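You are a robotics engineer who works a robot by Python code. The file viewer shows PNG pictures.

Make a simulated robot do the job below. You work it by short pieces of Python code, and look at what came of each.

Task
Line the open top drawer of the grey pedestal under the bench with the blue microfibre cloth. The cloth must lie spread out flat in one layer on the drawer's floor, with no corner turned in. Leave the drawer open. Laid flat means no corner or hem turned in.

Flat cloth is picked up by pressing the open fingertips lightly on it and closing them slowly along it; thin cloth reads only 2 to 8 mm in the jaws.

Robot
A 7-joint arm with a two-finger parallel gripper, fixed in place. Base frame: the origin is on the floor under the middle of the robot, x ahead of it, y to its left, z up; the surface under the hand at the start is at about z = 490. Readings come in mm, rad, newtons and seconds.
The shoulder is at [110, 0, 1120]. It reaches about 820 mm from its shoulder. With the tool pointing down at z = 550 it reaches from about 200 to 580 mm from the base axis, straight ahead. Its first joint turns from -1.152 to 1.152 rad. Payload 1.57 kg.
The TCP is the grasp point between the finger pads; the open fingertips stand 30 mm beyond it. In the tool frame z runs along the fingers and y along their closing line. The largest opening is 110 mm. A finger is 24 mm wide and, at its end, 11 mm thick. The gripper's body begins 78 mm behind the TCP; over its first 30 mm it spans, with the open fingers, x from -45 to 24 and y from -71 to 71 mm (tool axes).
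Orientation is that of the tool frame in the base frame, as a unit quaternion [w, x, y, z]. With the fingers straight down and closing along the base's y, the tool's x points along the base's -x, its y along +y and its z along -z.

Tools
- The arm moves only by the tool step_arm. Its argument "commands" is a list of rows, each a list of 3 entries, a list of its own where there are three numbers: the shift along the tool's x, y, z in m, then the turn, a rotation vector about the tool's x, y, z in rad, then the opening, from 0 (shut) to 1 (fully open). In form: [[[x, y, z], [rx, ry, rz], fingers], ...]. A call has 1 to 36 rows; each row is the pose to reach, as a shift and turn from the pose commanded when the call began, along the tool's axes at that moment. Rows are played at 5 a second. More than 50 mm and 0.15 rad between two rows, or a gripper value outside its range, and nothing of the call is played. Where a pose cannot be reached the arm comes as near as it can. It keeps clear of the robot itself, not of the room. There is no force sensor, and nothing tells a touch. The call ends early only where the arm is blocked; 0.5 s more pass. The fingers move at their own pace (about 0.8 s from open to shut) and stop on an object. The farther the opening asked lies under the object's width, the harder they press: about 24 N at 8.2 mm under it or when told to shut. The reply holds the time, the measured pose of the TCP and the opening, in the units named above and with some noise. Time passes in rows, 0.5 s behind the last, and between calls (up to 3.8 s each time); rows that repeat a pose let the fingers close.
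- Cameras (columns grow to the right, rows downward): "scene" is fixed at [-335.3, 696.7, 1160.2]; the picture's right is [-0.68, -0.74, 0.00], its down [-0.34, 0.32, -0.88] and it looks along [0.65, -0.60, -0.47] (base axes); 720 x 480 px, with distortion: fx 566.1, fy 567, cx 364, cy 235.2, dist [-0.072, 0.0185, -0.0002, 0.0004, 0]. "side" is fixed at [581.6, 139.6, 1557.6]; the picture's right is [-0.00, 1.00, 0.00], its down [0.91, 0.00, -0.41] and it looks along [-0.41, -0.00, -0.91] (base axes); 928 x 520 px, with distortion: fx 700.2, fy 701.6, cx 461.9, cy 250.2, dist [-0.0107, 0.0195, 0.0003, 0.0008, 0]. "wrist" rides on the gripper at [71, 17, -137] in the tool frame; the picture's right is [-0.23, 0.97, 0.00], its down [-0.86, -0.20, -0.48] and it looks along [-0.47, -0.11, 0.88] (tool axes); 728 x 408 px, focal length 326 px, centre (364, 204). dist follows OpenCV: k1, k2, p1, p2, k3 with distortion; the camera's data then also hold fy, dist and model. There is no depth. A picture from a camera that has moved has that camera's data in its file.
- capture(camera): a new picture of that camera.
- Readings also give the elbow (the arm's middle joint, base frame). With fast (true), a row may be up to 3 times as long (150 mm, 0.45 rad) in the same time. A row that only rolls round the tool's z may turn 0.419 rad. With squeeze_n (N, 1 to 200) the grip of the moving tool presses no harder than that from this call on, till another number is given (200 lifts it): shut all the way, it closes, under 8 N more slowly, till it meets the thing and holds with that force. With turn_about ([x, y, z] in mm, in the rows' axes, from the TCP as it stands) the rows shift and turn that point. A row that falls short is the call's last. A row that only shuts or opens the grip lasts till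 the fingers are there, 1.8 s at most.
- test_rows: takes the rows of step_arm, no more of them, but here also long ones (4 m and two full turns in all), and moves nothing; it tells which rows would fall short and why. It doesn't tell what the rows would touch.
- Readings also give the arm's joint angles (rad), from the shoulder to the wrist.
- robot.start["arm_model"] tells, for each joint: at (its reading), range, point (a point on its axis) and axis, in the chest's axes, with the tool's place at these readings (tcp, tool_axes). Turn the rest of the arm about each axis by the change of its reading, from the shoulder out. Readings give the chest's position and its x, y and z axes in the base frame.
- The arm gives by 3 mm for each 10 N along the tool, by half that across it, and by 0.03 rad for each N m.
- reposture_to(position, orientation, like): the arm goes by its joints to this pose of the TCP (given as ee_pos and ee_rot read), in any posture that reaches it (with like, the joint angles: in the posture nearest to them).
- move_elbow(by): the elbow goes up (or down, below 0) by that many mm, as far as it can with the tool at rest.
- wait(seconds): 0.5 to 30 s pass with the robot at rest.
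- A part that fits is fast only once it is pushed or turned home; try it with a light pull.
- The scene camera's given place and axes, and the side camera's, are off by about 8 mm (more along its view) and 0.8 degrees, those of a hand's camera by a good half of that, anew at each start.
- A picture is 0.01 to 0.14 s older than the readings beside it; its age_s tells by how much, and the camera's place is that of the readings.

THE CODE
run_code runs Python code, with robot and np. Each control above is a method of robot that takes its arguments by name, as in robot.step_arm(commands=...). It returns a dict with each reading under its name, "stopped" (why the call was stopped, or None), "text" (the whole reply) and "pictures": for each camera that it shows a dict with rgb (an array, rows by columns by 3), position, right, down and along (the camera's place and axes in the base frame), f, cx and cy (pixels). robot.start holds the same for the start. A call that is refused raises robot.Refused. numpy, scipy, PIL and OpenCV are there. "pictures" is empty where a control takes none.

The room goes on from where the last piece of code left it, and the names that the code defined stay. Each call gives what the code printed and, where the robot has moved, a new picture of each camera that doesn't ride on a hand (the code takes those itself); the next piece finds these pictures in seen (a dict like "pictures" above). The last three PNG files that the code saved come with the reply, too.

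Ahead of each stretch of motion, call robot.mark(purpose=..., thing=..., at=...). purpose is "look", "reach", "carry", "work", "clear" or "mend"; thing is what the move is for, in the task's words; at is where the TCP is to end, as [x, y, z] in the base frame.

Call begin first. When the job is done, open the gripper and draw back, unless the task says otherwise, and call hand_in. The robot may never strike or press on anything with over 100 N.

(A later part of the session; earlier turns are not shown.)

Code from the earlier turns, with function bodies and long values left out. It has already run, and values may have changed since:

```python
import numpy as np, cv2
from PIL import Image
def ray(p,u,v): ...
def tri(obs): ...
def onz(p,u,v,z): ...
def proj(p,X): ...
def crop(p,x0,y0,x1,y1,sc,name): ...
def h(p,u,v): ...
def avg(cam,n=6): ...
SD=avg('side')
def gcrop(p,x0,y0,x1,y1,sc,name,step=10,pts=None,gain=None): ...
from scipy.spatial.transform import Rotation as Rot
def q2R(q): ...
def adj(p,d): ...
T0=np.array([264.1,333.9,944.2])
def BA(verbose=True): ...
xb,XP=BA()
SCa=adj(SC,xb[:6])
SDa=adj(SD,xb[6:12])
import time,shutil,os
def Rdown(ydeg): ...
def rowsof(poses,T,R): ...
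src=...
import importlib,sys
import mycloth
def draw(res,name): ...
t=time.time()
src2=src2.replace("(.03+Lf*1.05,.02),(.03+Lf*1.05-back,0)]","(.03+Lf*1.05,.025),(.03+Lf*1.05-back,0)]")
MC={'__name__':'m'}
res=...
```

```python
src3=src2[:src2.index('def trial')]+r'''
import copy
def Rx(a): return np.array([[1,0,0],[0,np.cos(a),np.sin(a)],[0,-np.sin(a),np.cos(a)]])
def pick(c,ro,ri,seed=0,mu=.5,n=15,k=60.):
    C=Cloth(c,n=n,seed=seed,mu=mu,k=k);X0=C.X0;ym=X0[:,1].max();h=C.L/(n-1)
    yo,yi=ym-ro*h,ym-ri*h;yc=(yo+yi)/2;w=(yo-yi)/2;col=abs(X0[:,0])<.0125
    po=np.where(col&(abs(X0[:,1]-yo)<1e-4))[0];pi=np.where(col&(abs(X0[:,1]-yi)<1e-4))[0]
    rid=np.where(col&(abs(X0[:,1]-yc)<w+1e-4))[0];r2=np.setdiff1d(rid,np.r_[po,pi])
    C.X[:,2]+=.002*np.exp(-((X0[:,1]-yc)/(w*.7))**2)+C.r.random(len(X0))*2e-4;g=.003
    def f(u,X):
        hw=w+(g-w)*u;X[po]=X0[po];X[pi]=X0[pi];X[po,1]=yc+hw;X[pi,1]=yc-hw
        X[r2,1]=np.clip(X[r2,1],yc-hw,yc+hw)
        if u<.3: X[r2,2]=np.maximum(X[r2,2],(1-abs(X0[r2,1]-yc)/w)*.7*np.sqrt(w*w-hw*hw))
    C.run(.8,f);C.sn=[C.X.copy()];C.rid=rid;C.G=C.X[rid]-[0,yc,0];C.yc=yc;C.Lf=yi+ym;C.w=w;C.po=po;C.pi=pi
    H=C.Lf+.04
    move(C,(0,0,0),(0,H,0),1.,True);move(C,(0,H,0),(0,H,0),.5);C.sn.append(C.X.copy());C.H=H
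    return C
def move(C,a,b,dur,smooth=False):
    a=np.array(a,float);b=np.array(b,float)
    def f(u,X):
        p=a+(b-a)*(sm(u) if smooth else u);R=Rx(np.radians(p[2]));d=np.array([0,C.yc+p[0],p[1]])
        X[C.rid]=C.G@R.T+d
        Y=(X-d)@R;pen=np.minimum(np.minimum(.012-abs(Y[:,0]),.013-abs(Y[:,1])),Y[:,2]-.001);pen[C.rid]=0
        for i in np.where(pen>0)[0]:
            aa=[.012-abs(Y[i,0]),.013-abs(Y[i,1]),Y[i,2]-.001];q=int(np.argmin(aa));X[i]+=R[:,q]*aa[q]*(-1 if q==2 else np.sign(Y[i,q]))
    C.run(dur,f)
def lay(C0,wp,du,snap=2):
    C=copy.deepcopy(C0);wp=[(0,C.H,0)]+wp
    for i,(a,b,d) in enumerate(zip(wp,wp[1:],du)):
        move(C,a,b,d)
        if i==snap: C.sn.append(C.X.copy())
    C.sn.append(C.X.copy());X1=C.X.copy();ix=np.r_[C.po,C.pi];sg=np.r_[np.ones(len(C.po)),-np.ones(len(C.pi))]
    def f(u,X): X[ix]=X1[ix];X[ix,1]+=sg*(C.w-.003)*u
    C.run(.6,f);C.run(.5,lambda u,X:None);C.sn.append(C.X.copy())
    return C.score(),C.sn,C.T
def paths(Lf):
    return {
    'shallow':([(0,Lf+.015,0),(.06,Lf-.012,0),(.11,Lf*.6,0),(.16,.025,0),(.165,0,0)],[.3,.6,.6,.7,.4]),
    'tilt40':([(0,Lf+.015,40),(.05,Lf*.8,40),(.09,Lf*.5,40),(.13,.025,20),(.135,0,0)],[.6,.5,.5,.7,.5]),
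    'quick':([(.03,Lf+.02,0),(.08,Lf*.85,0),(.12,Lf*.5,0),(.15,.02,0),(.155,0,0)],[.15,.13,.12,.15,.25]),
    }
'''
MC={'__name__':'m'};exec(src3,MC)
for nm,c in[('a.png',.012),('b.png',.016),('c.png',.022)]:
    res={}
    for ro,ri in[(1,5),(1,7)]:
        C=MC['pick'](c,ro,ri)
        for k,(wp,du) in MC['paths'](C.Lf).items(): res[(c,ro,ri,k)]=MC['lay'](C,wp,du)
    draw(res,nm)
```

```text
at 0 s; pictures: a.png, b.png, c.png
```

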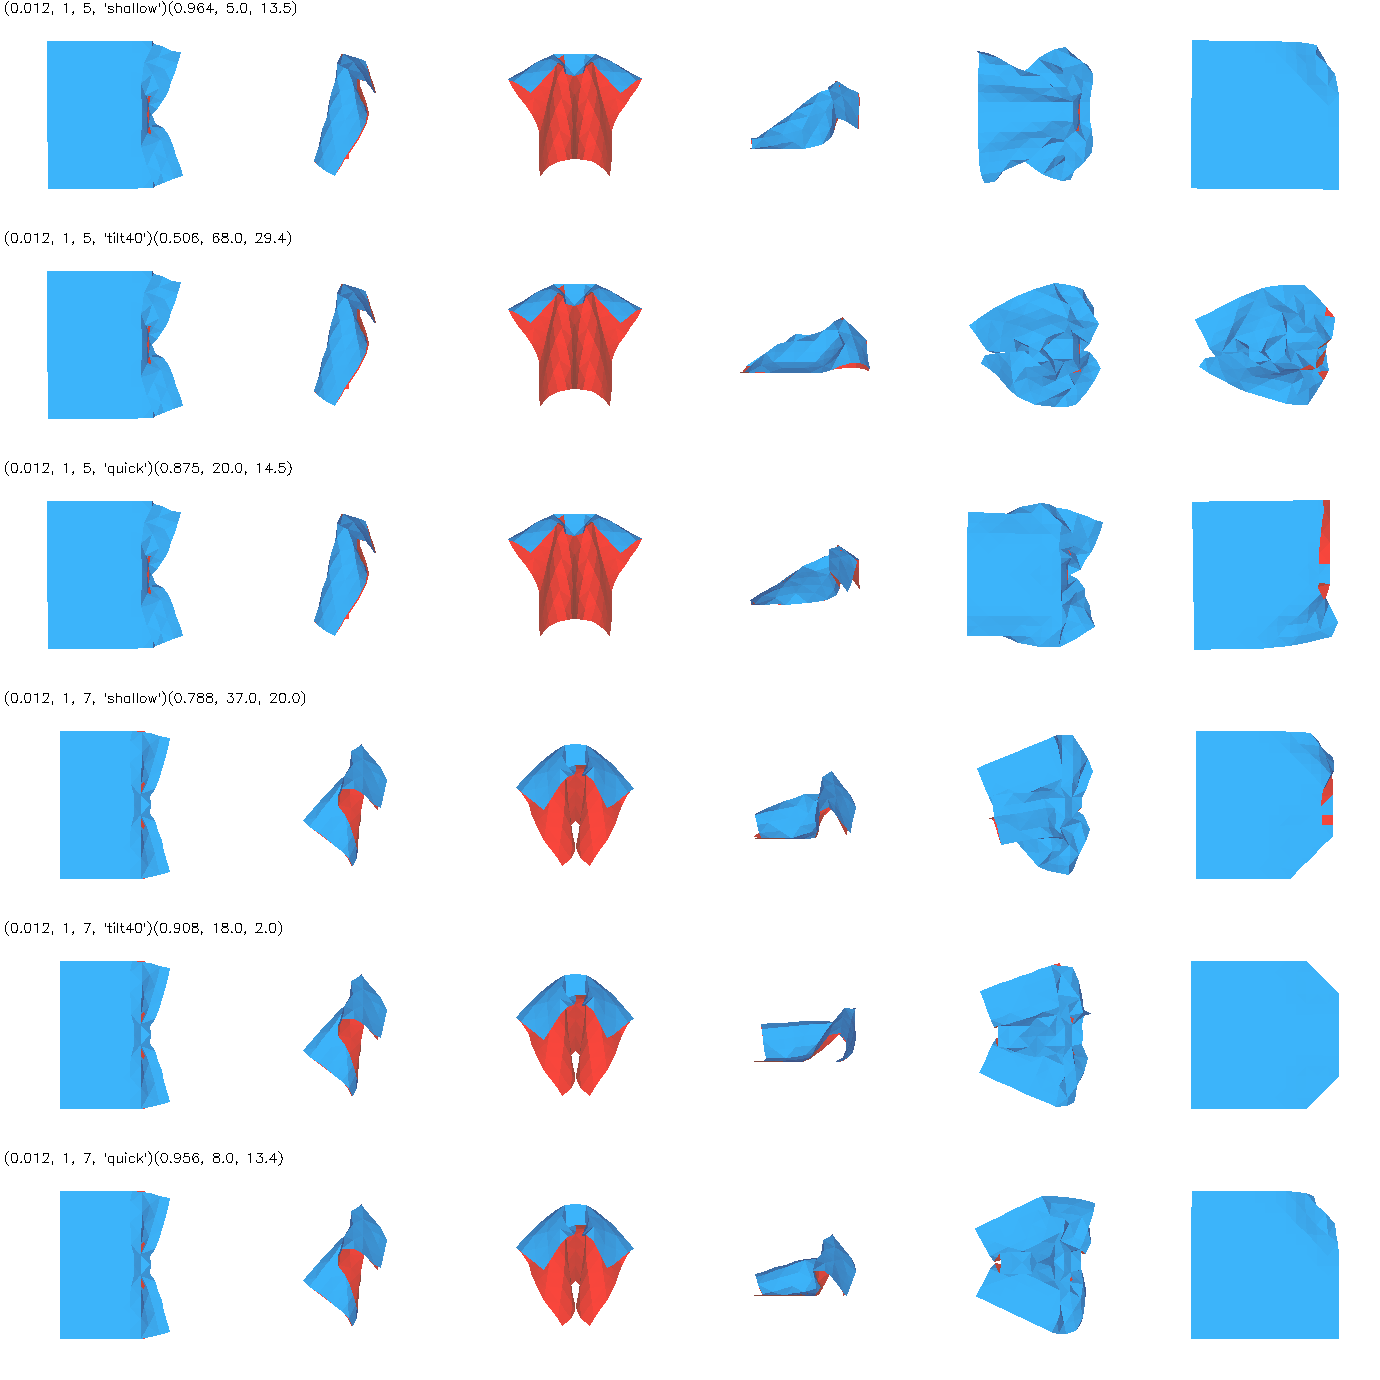

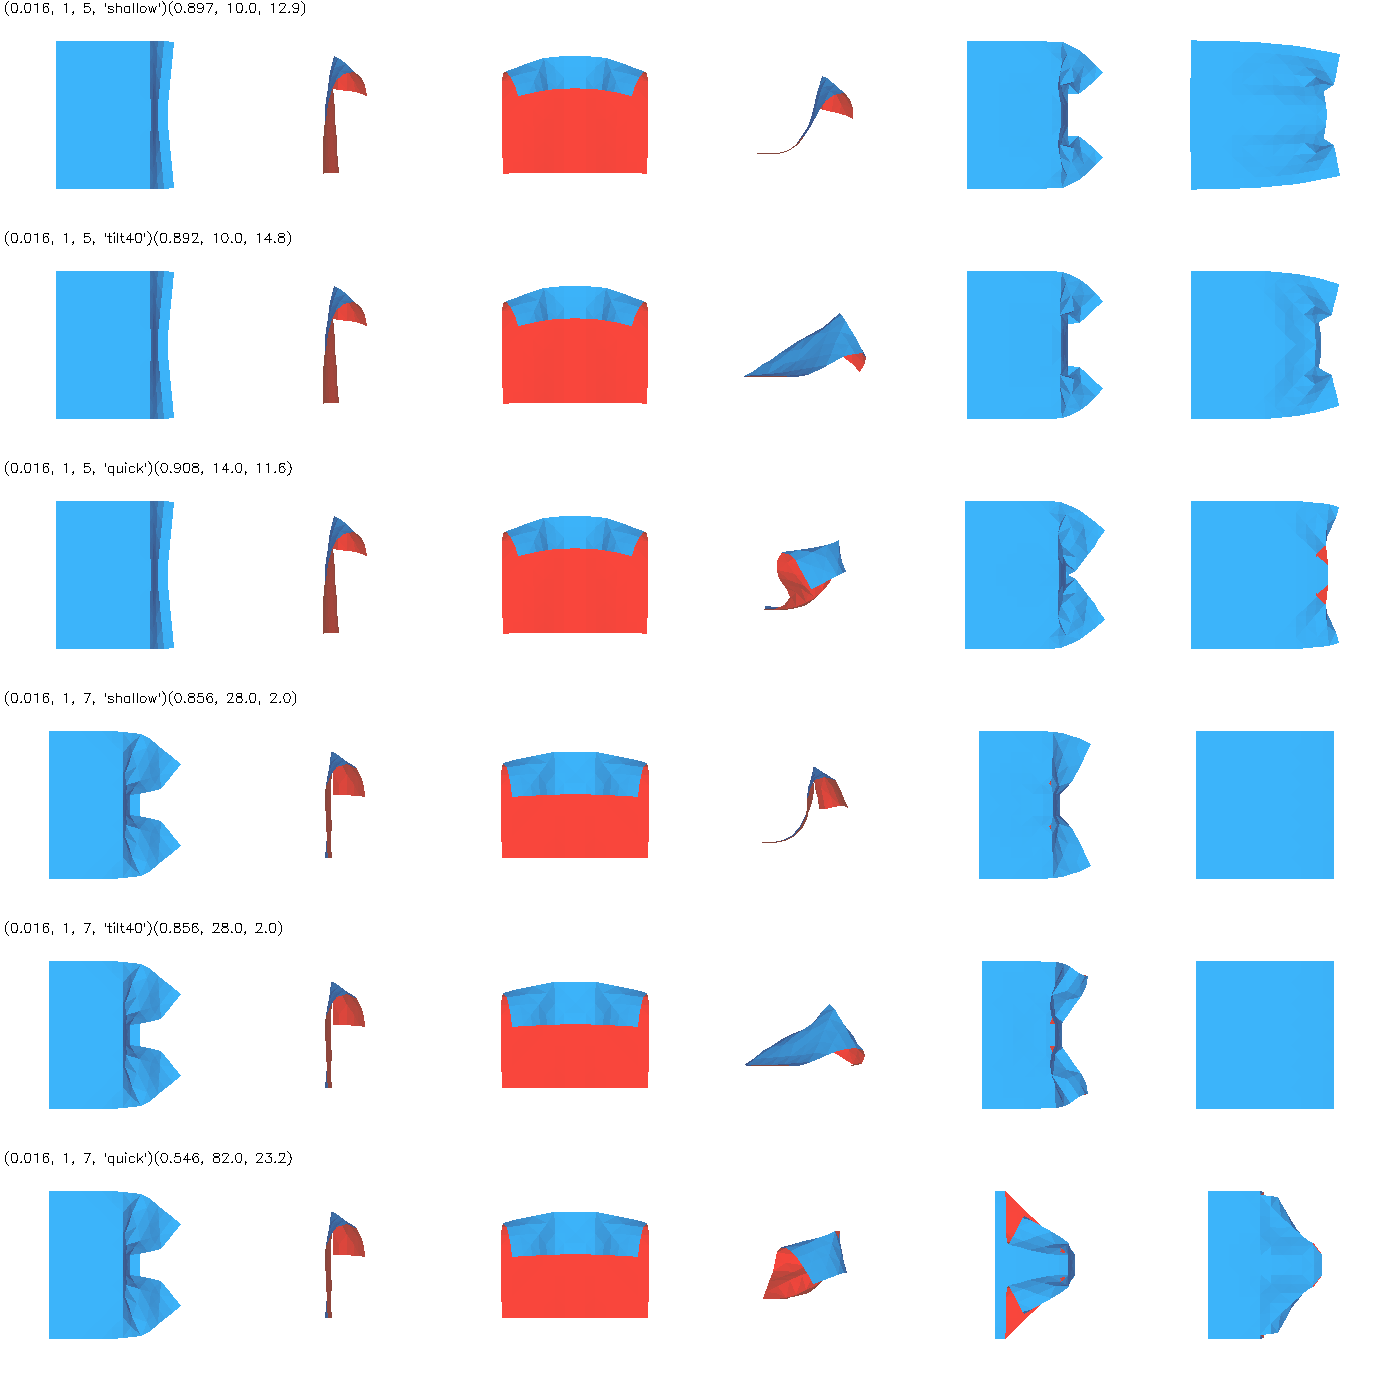

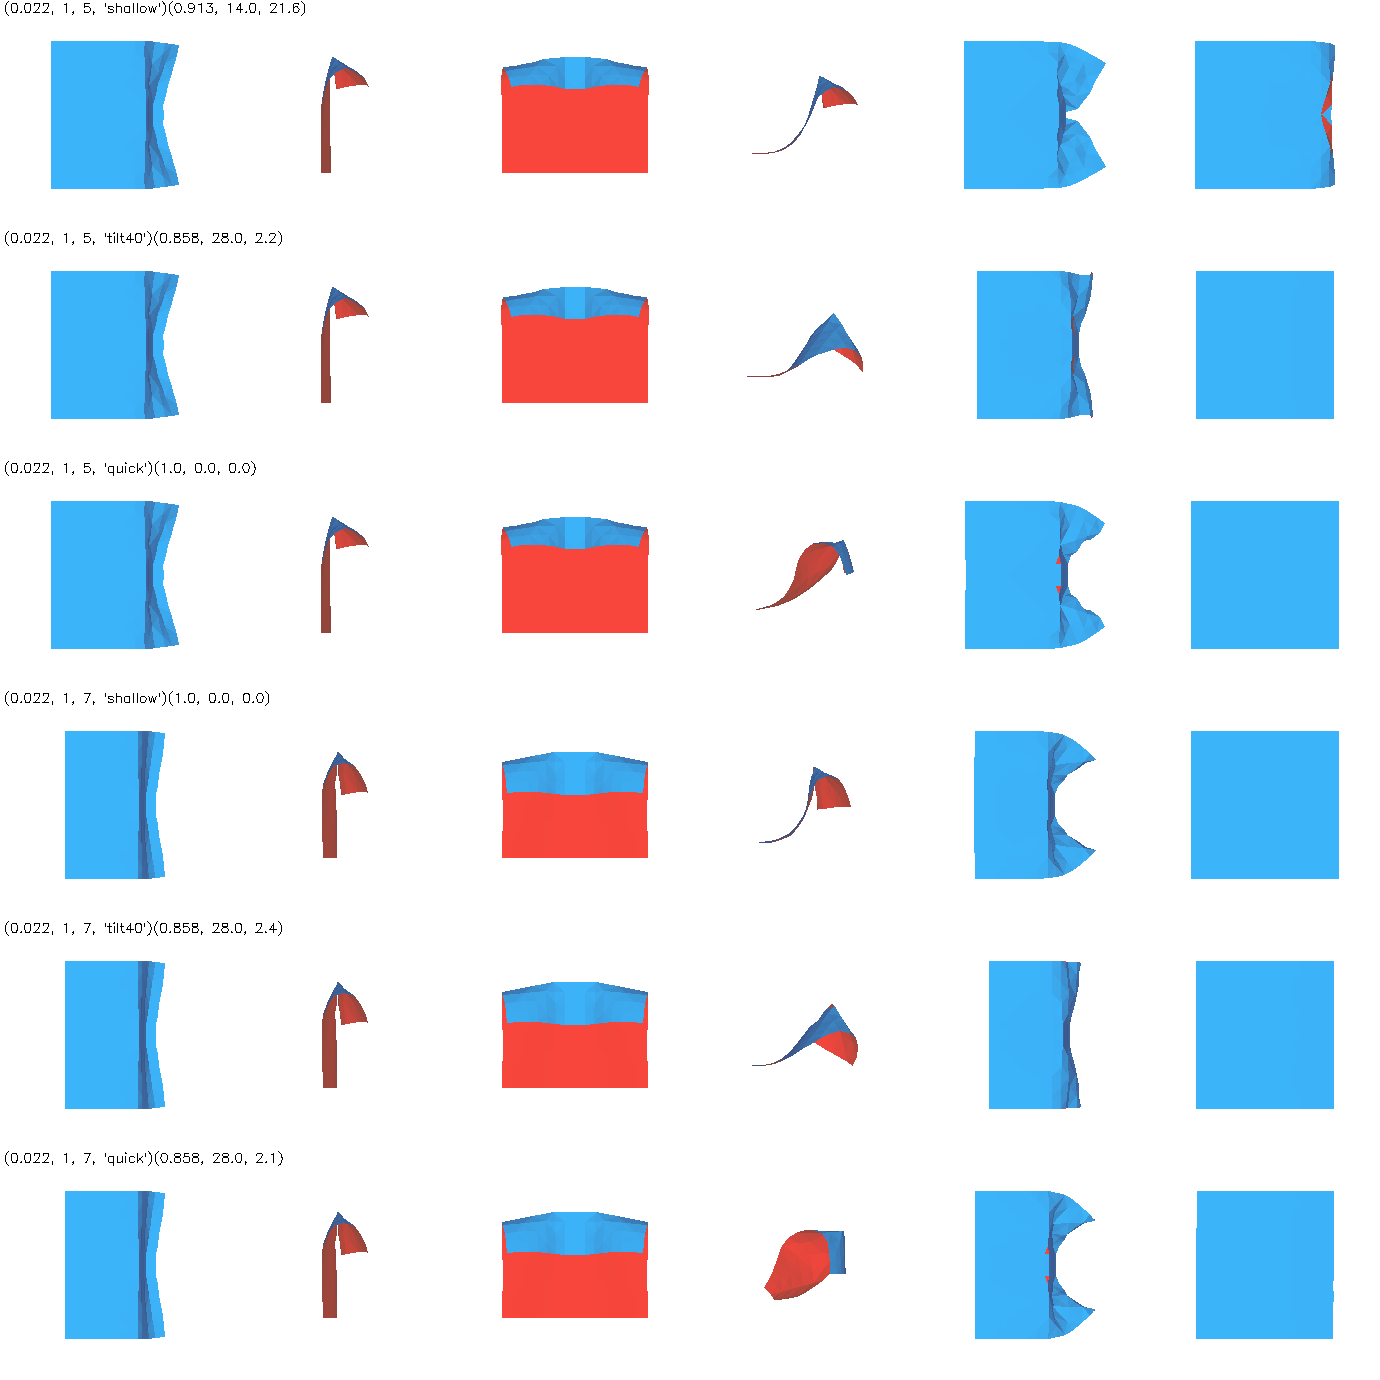

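```python
def paths2(Lf):
    return {
    'back':([(0,Lf+.015,0),(.06,Lf-.012,0),(.11,Lf*.6,0),(.16,.028,0),(.135,0,0)],[.3,.6,.6,.7,.6]),
    'tiltback':([(0,Lf+.015,0),(.06,Lf-.012,0),(.11,Lf*.6,0),(.16,.028,-25),(.15,.008,-25),(.145,0,0)],[.3,.6,.6,.7,.4,.4]),
    }
for nm,c in[('a.png',.013),('b.png',.017),('c.png',.023)]:
    res={}
    for ro,ri in[(1,5),(1,6),(2,6)]:
        C=MC['pick'](c,ro,ri)
        for k,(wp,du) in paths2(C.Lf).items(): res[(c,ro,ri,k)]=MC['lay'](C,wp,du,snap=3)
    draw(res,nm)
```

```text
at 0 s; pictures: a.png, b.png, c.png
```

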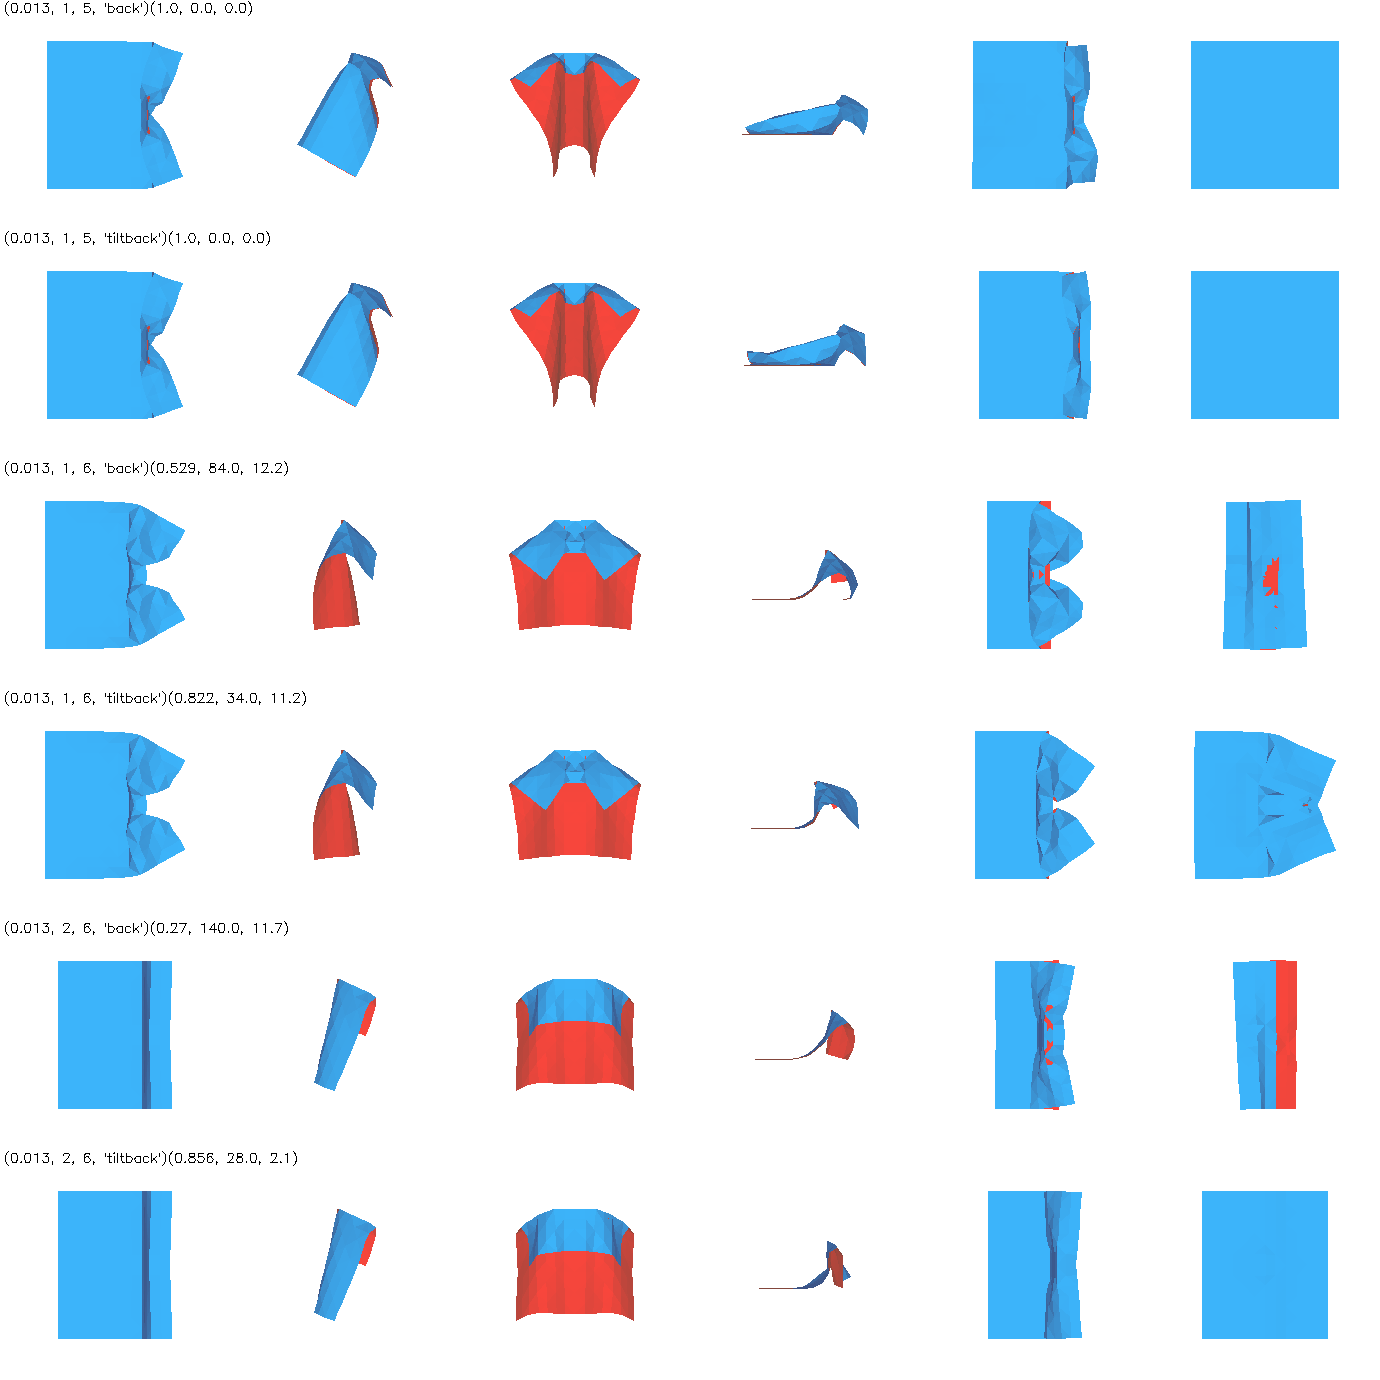

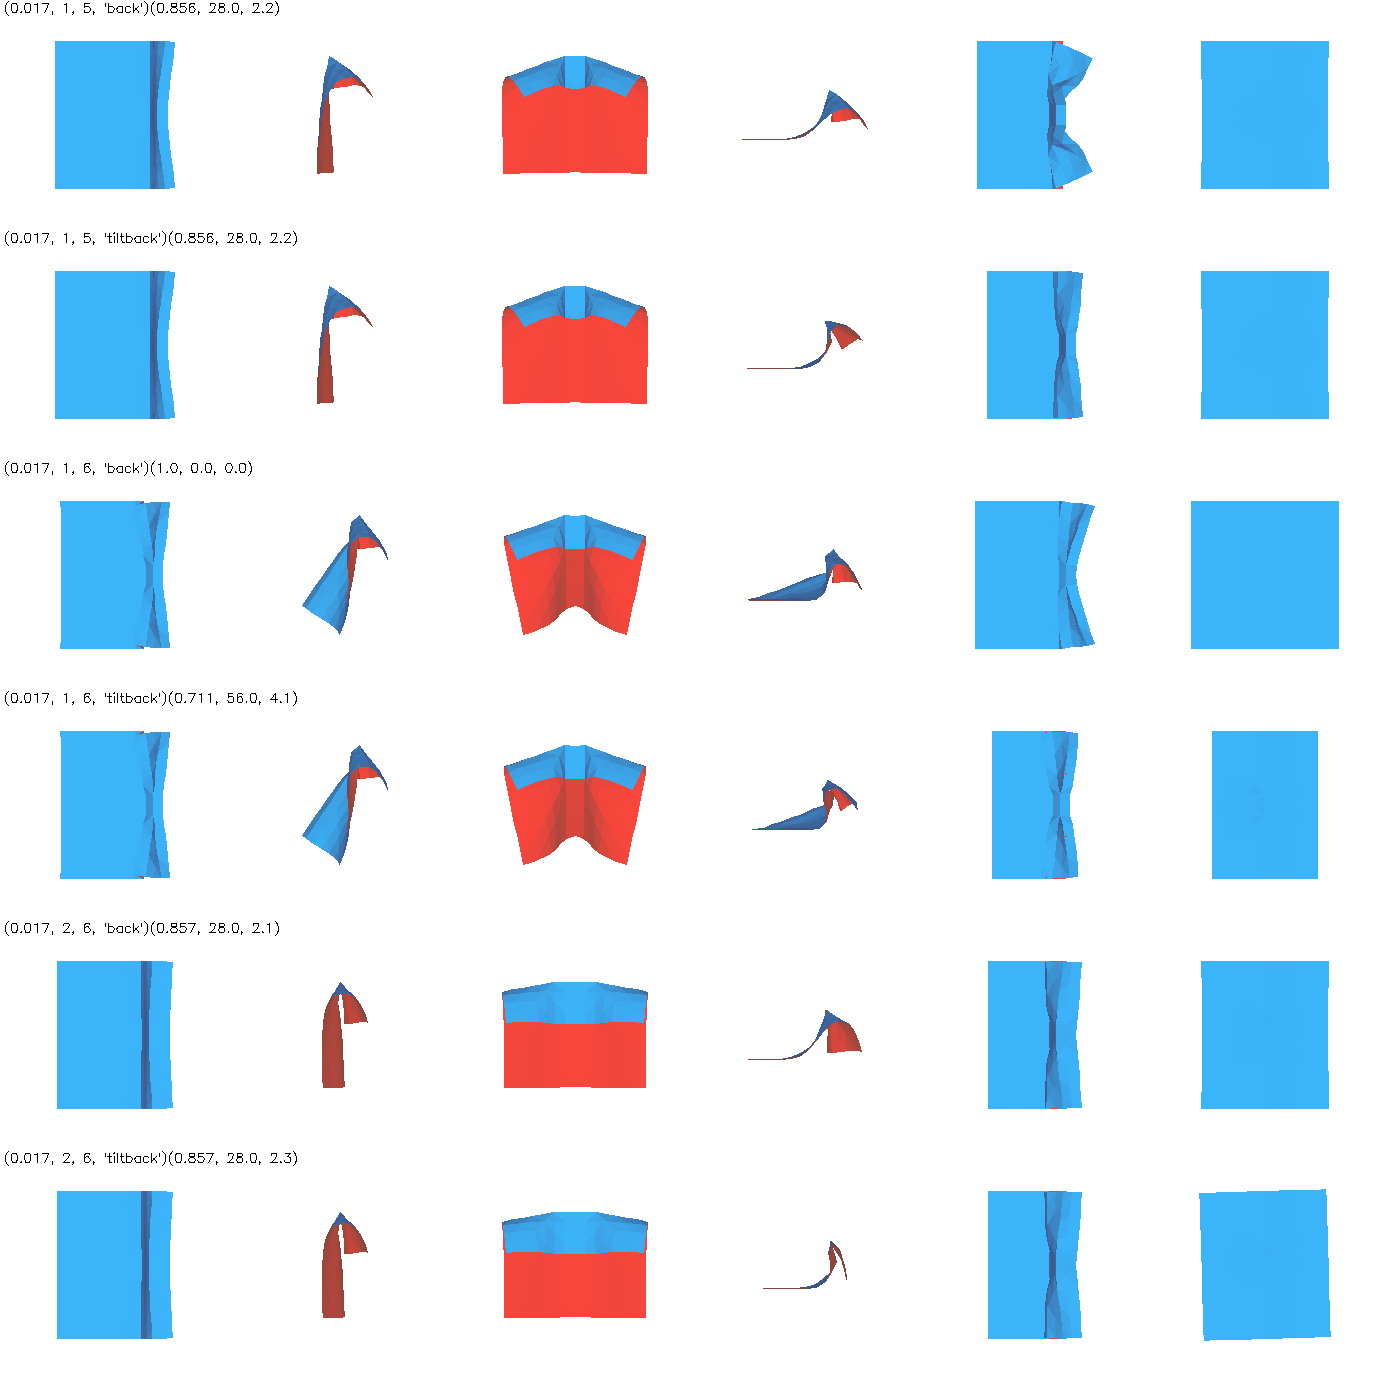

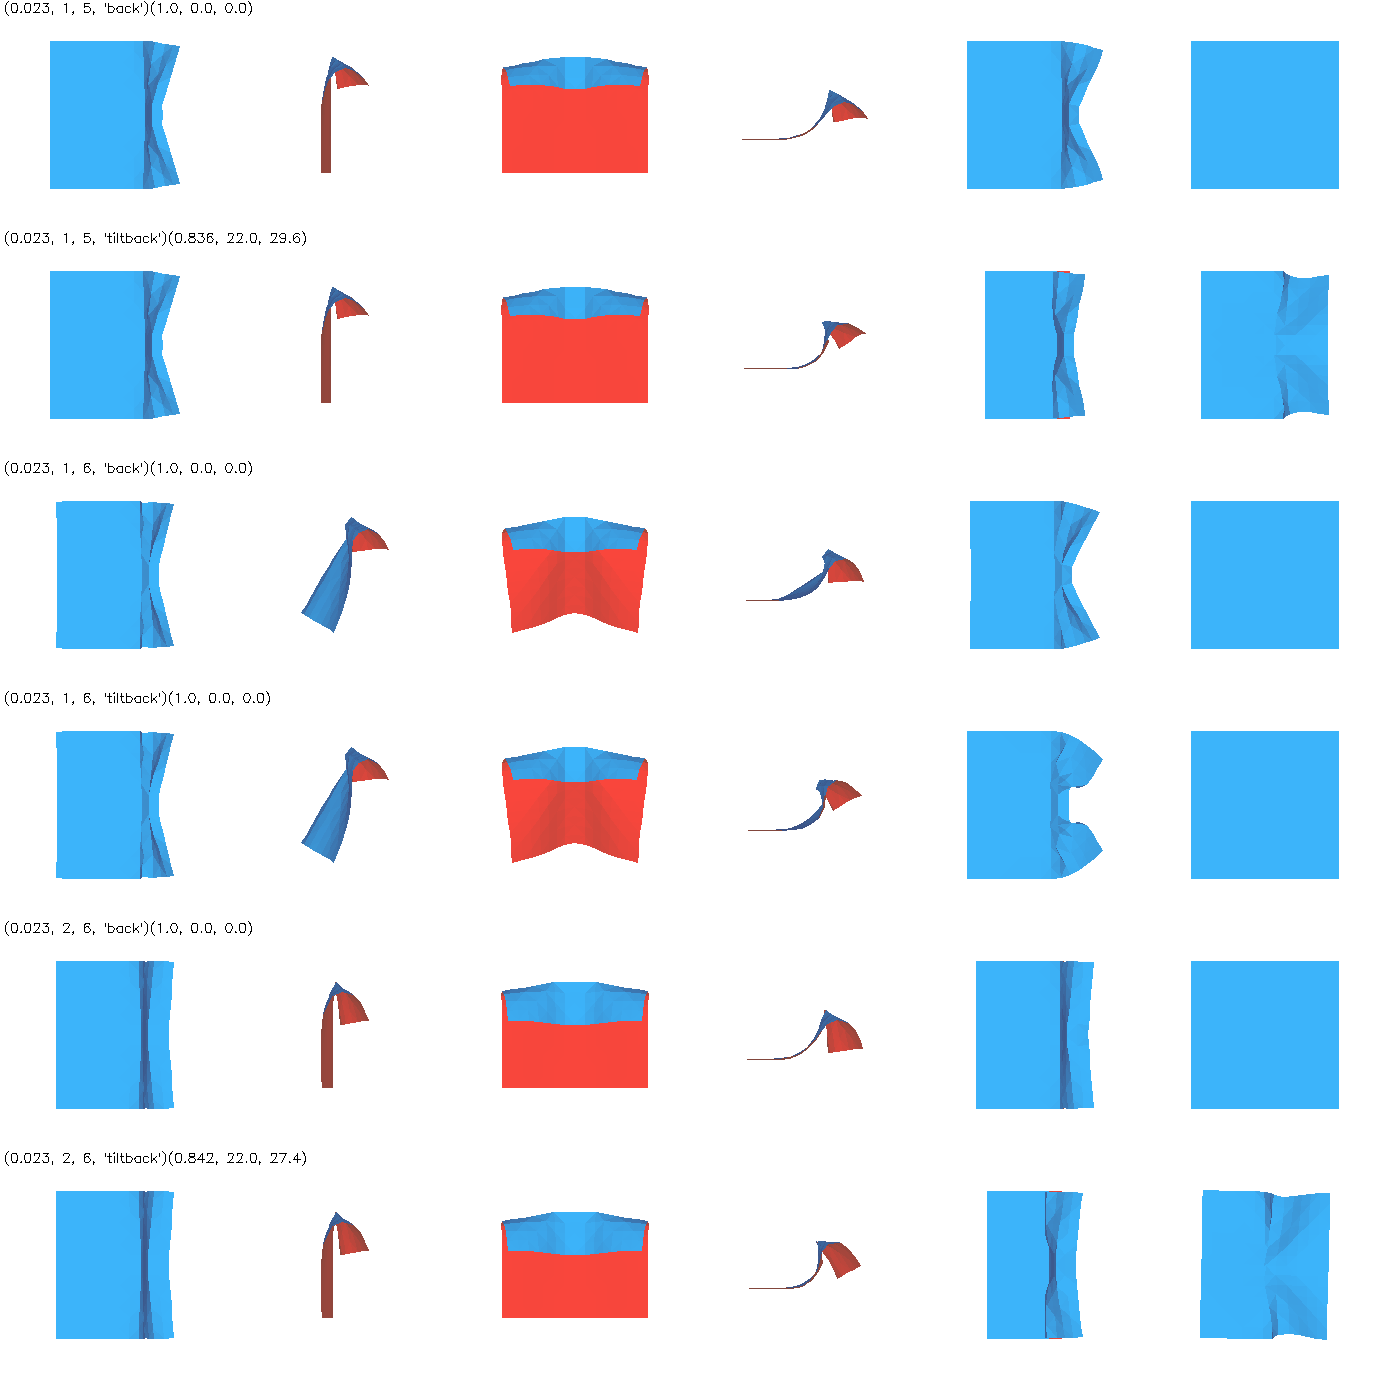

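```python
from scipy.interpolate import CubicSpline, PchipInterpolator
CT=T0.copy();CR=Rdown(90);CG=1.0
def play(poses,test=False,**kw):
    global CT,CR,CG,LAST
    rows=rowsof(poses,CT,CR)
    if test: return robot.test_rows(commands=rows)['text']
    r=robot.step_arm(commands=rows,**kw);LAST=r
    CT,CR,CG=np.array(poses[-1][0],float),poses[-1][1],poses[-1][2]
    Rm=q2R(r['ee_rot'])
    print('t',r['t'],'stopped',r['stopped'],'cmd',CT,'meas',r['ee_pos'],'diff',np.array(r['ee_pos'])-CT,'rot err mrad',Rot.from_matrix(CR.T@Rm).as_rotvec()*1000,'open',r['opening'],'q',r['joint angles'])
    return r
def path(wps,R1,g1,n,rspan=(0,1),gspan=(0,1)):
    P=np.array([CT]+[np.array(w,float) for w in wps]);d=np.r_[0,np.cumsum(np.linalg.norm(np.diff(P,axis=0),axis=1))]
    cs=PchipInterpolator(d,P) if len(P)>2 else (lambda t:P[0]+np.multiply.outer(t/d[-1],P[1]-P[0]))
    tt=np.linspace(0,d[-1],400);Q=cs(tt);a=np.r_[0,np.cumsum(np.linalg.norm(np.diff(Q,axis=0),axis=1))]
    u=np.arange(1,n+1)/n;e=0.35*u+0.65*(u*u*(3-2*u));rv=Rot.from_matrix(CR.T@R1).as_rotvec();out=[]
    for ui,ei in zip(u,e):
        p=np.array([np.interp(ei*a[-1],a,Q[:,k]) for k in range(3)])
        f=np.clip((ui-rspan[0])/(rspan[1]-rspan[0]),0,1);f=.5*f+.5*f*f*(3-2*f)
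        gg=np.clip((ui-gspan[0])/(gspan[1]-gspan[0]),0,1)
        out.append((p,CR@Rot.from_rotvec(rv*f).as_matrix(),CG+(g1-CG)*gg))
    return out
def steps(ps):
    P=[CT]+[p[0] for p in ps];R=[CR]+[p[1] for p in ps]
    return max(np.linalg.norm(a-b) for a,b in zip(P,P[1:])),max(Rot.from_matrix(a.T@b).magnitude() for a,b in zip(R,R[1:]))
# cloth outline on the bench
def mask(p):
    hsv=cv2.cvtColor(cv2.GaussianBlur(p['rgb'],(3,3),0),cv2.COLOR_RGB2HSV)
    return ((hsv[...,0]>95)&(hsv[...,0]<115)&(hsv[...,1]>55)&(hsv[...,1]<170)).astype(np.uint8)
m=mask(SD);cs,_=cv2.findContours(m,cv2.RETR_EXTERNAL,cv2.CHAIN_APPROX_NONE);c=max(cs,key=cv2.contourArea)[:,0]
O=np.array([onz(SDa,u,v,721) for u,v in c]);A0=cv2.contourArea(O[:,:2].astype(np.float32));print('area',A0)
e=XP['D']-XP['C'];e[2]=0;e/=np.linalg.norm(e);nrm=np.array([-e[1],e[0],0]);YA=np.degrees(np.arctan2(nrm[1],nrm[0]))
mid=(XP['C']+XP['D'])/2;loc=np.c_[(O-mid)@e,(O-mid)@nrm];sel=abs(loc[:,0])<12
print(YA,mid,loc[sel,1].max(),loc[sel,1].min(),loc[:,0].min(),loc[:,0].max())
G=mid-nrm*35;G[2]=795;print(G)
ps=path([[G[0]-25,G[1]+75,870],G],Rdown(YA),45/110,14,gspan=(.1,.7));print(steps(ps),play(ps,test=True))
robot.mark(purpose='reach',thing='blue microfibre cloth',at=[float(G[0]),float(G[1]),750.])
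r=play(ps)
W1=avg('wrist');SD1=avg('side');SC1=avg('scene');T1=np.array(r['ee_pos']);R1=q2R(r['ee_rot']);H1=r['opening']/2
gcrop(W1,0,0,728,408,2,'a.png',step=20,pts=proj(adj(W1,xb[12:18]),[XP[k] for k in['A','B','C','D','s1','s2','s3','bc']]))
```

```text
area 21426.779941120985
107.13417668330781 [366.3  23.2 721.1] -0.7834211585049098 -151.34747543235935 -79.26533545002982 73.44758018893137
[376.6 -10.3 795. ]
(np.float64(38.14311323057165), 0.02659171379339933) every row is in reach
t 3.3 stopped None cmd [376.6 -10.3 795. ] meas [376.4, -10.3, 795.4] diff [-0.2 -0.   0.4] rot err mrad [-2.  -0.3 -0. ] open 45.1 q [-0.246, 1.035, -0.15, 2.459, -0.37, -0.374, 0.216]
at 3 s; pictures: scene, side, a.png
```

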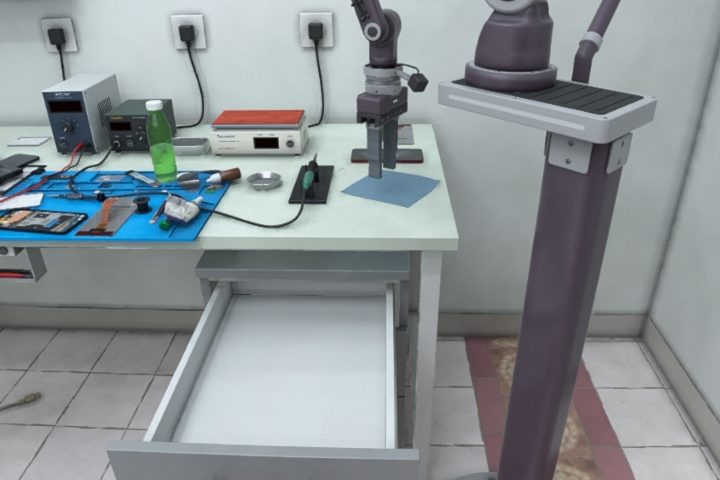

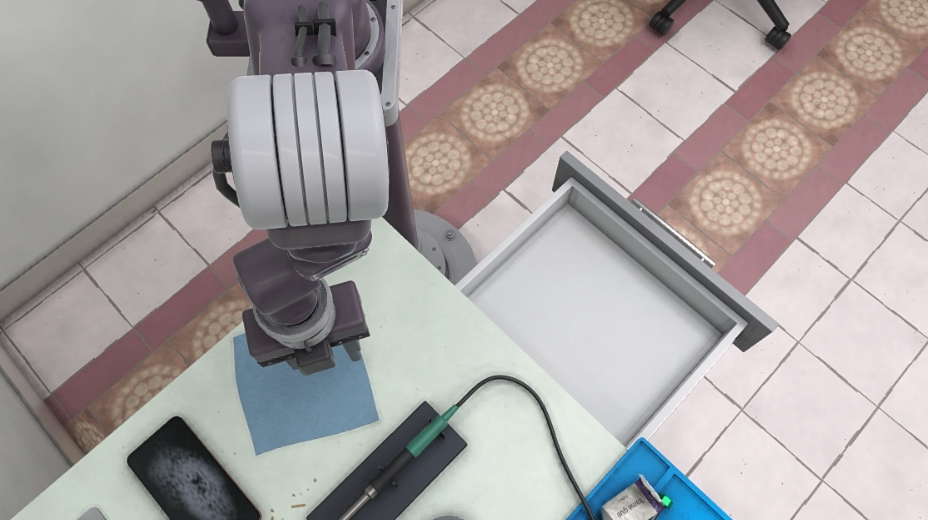

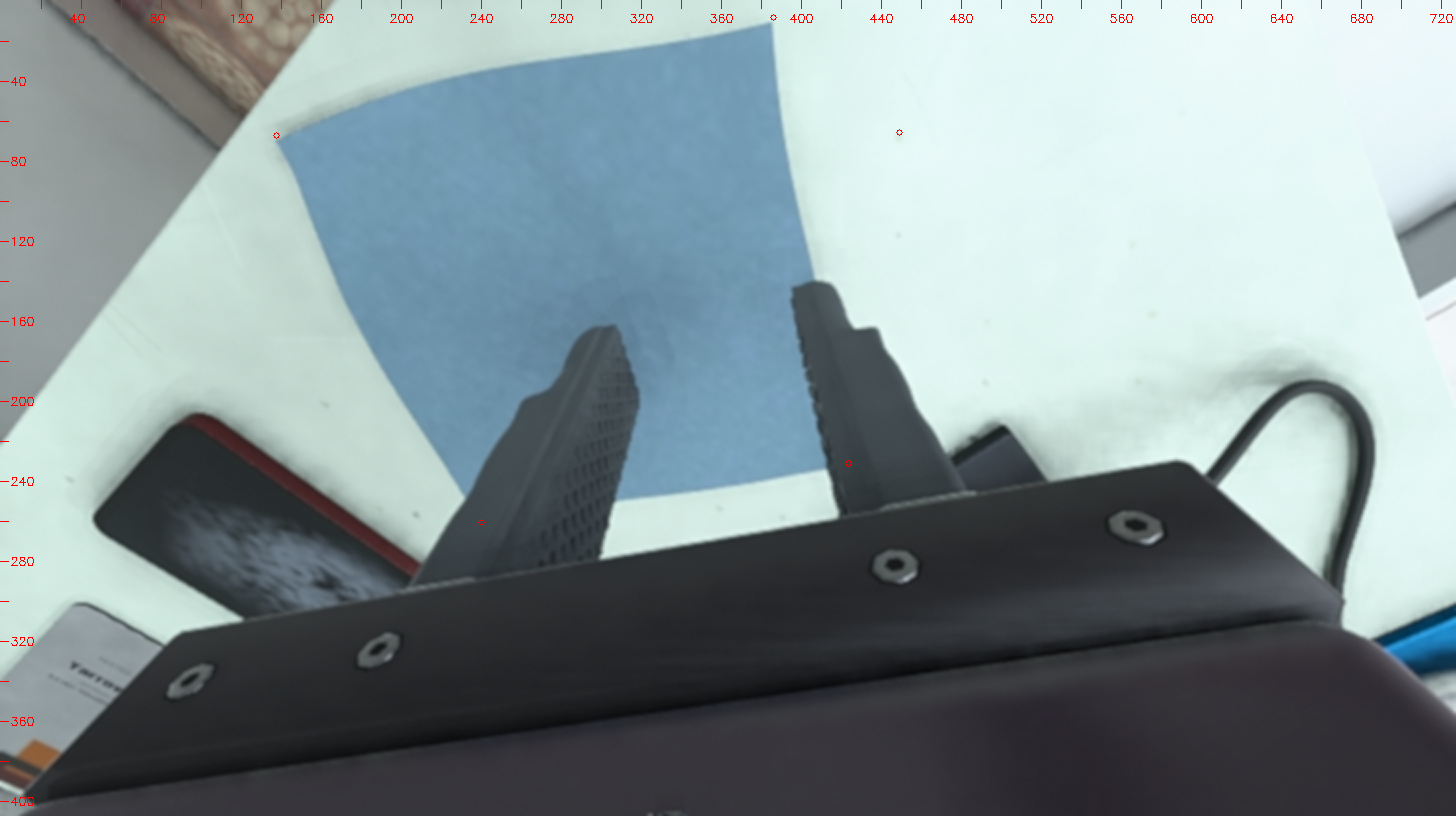

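```python
gcrop(W1,120,0,520,270,4,'a.png',gain=(60,255))
tp=[T1+R1@[a*11.4,b*(H1+1.2),30] for a in(-1,1) for b in(-1,1)]
gcrop(SC1,340,90,440,200,10,'b.png',pts=proj(SCa,tp))
gcrop(SD1,270,310,400,400,10,'c.png',pts=proj(SDa,tp))
```

```text
at 3 s; pictures: a.png, b.png, c.png
```

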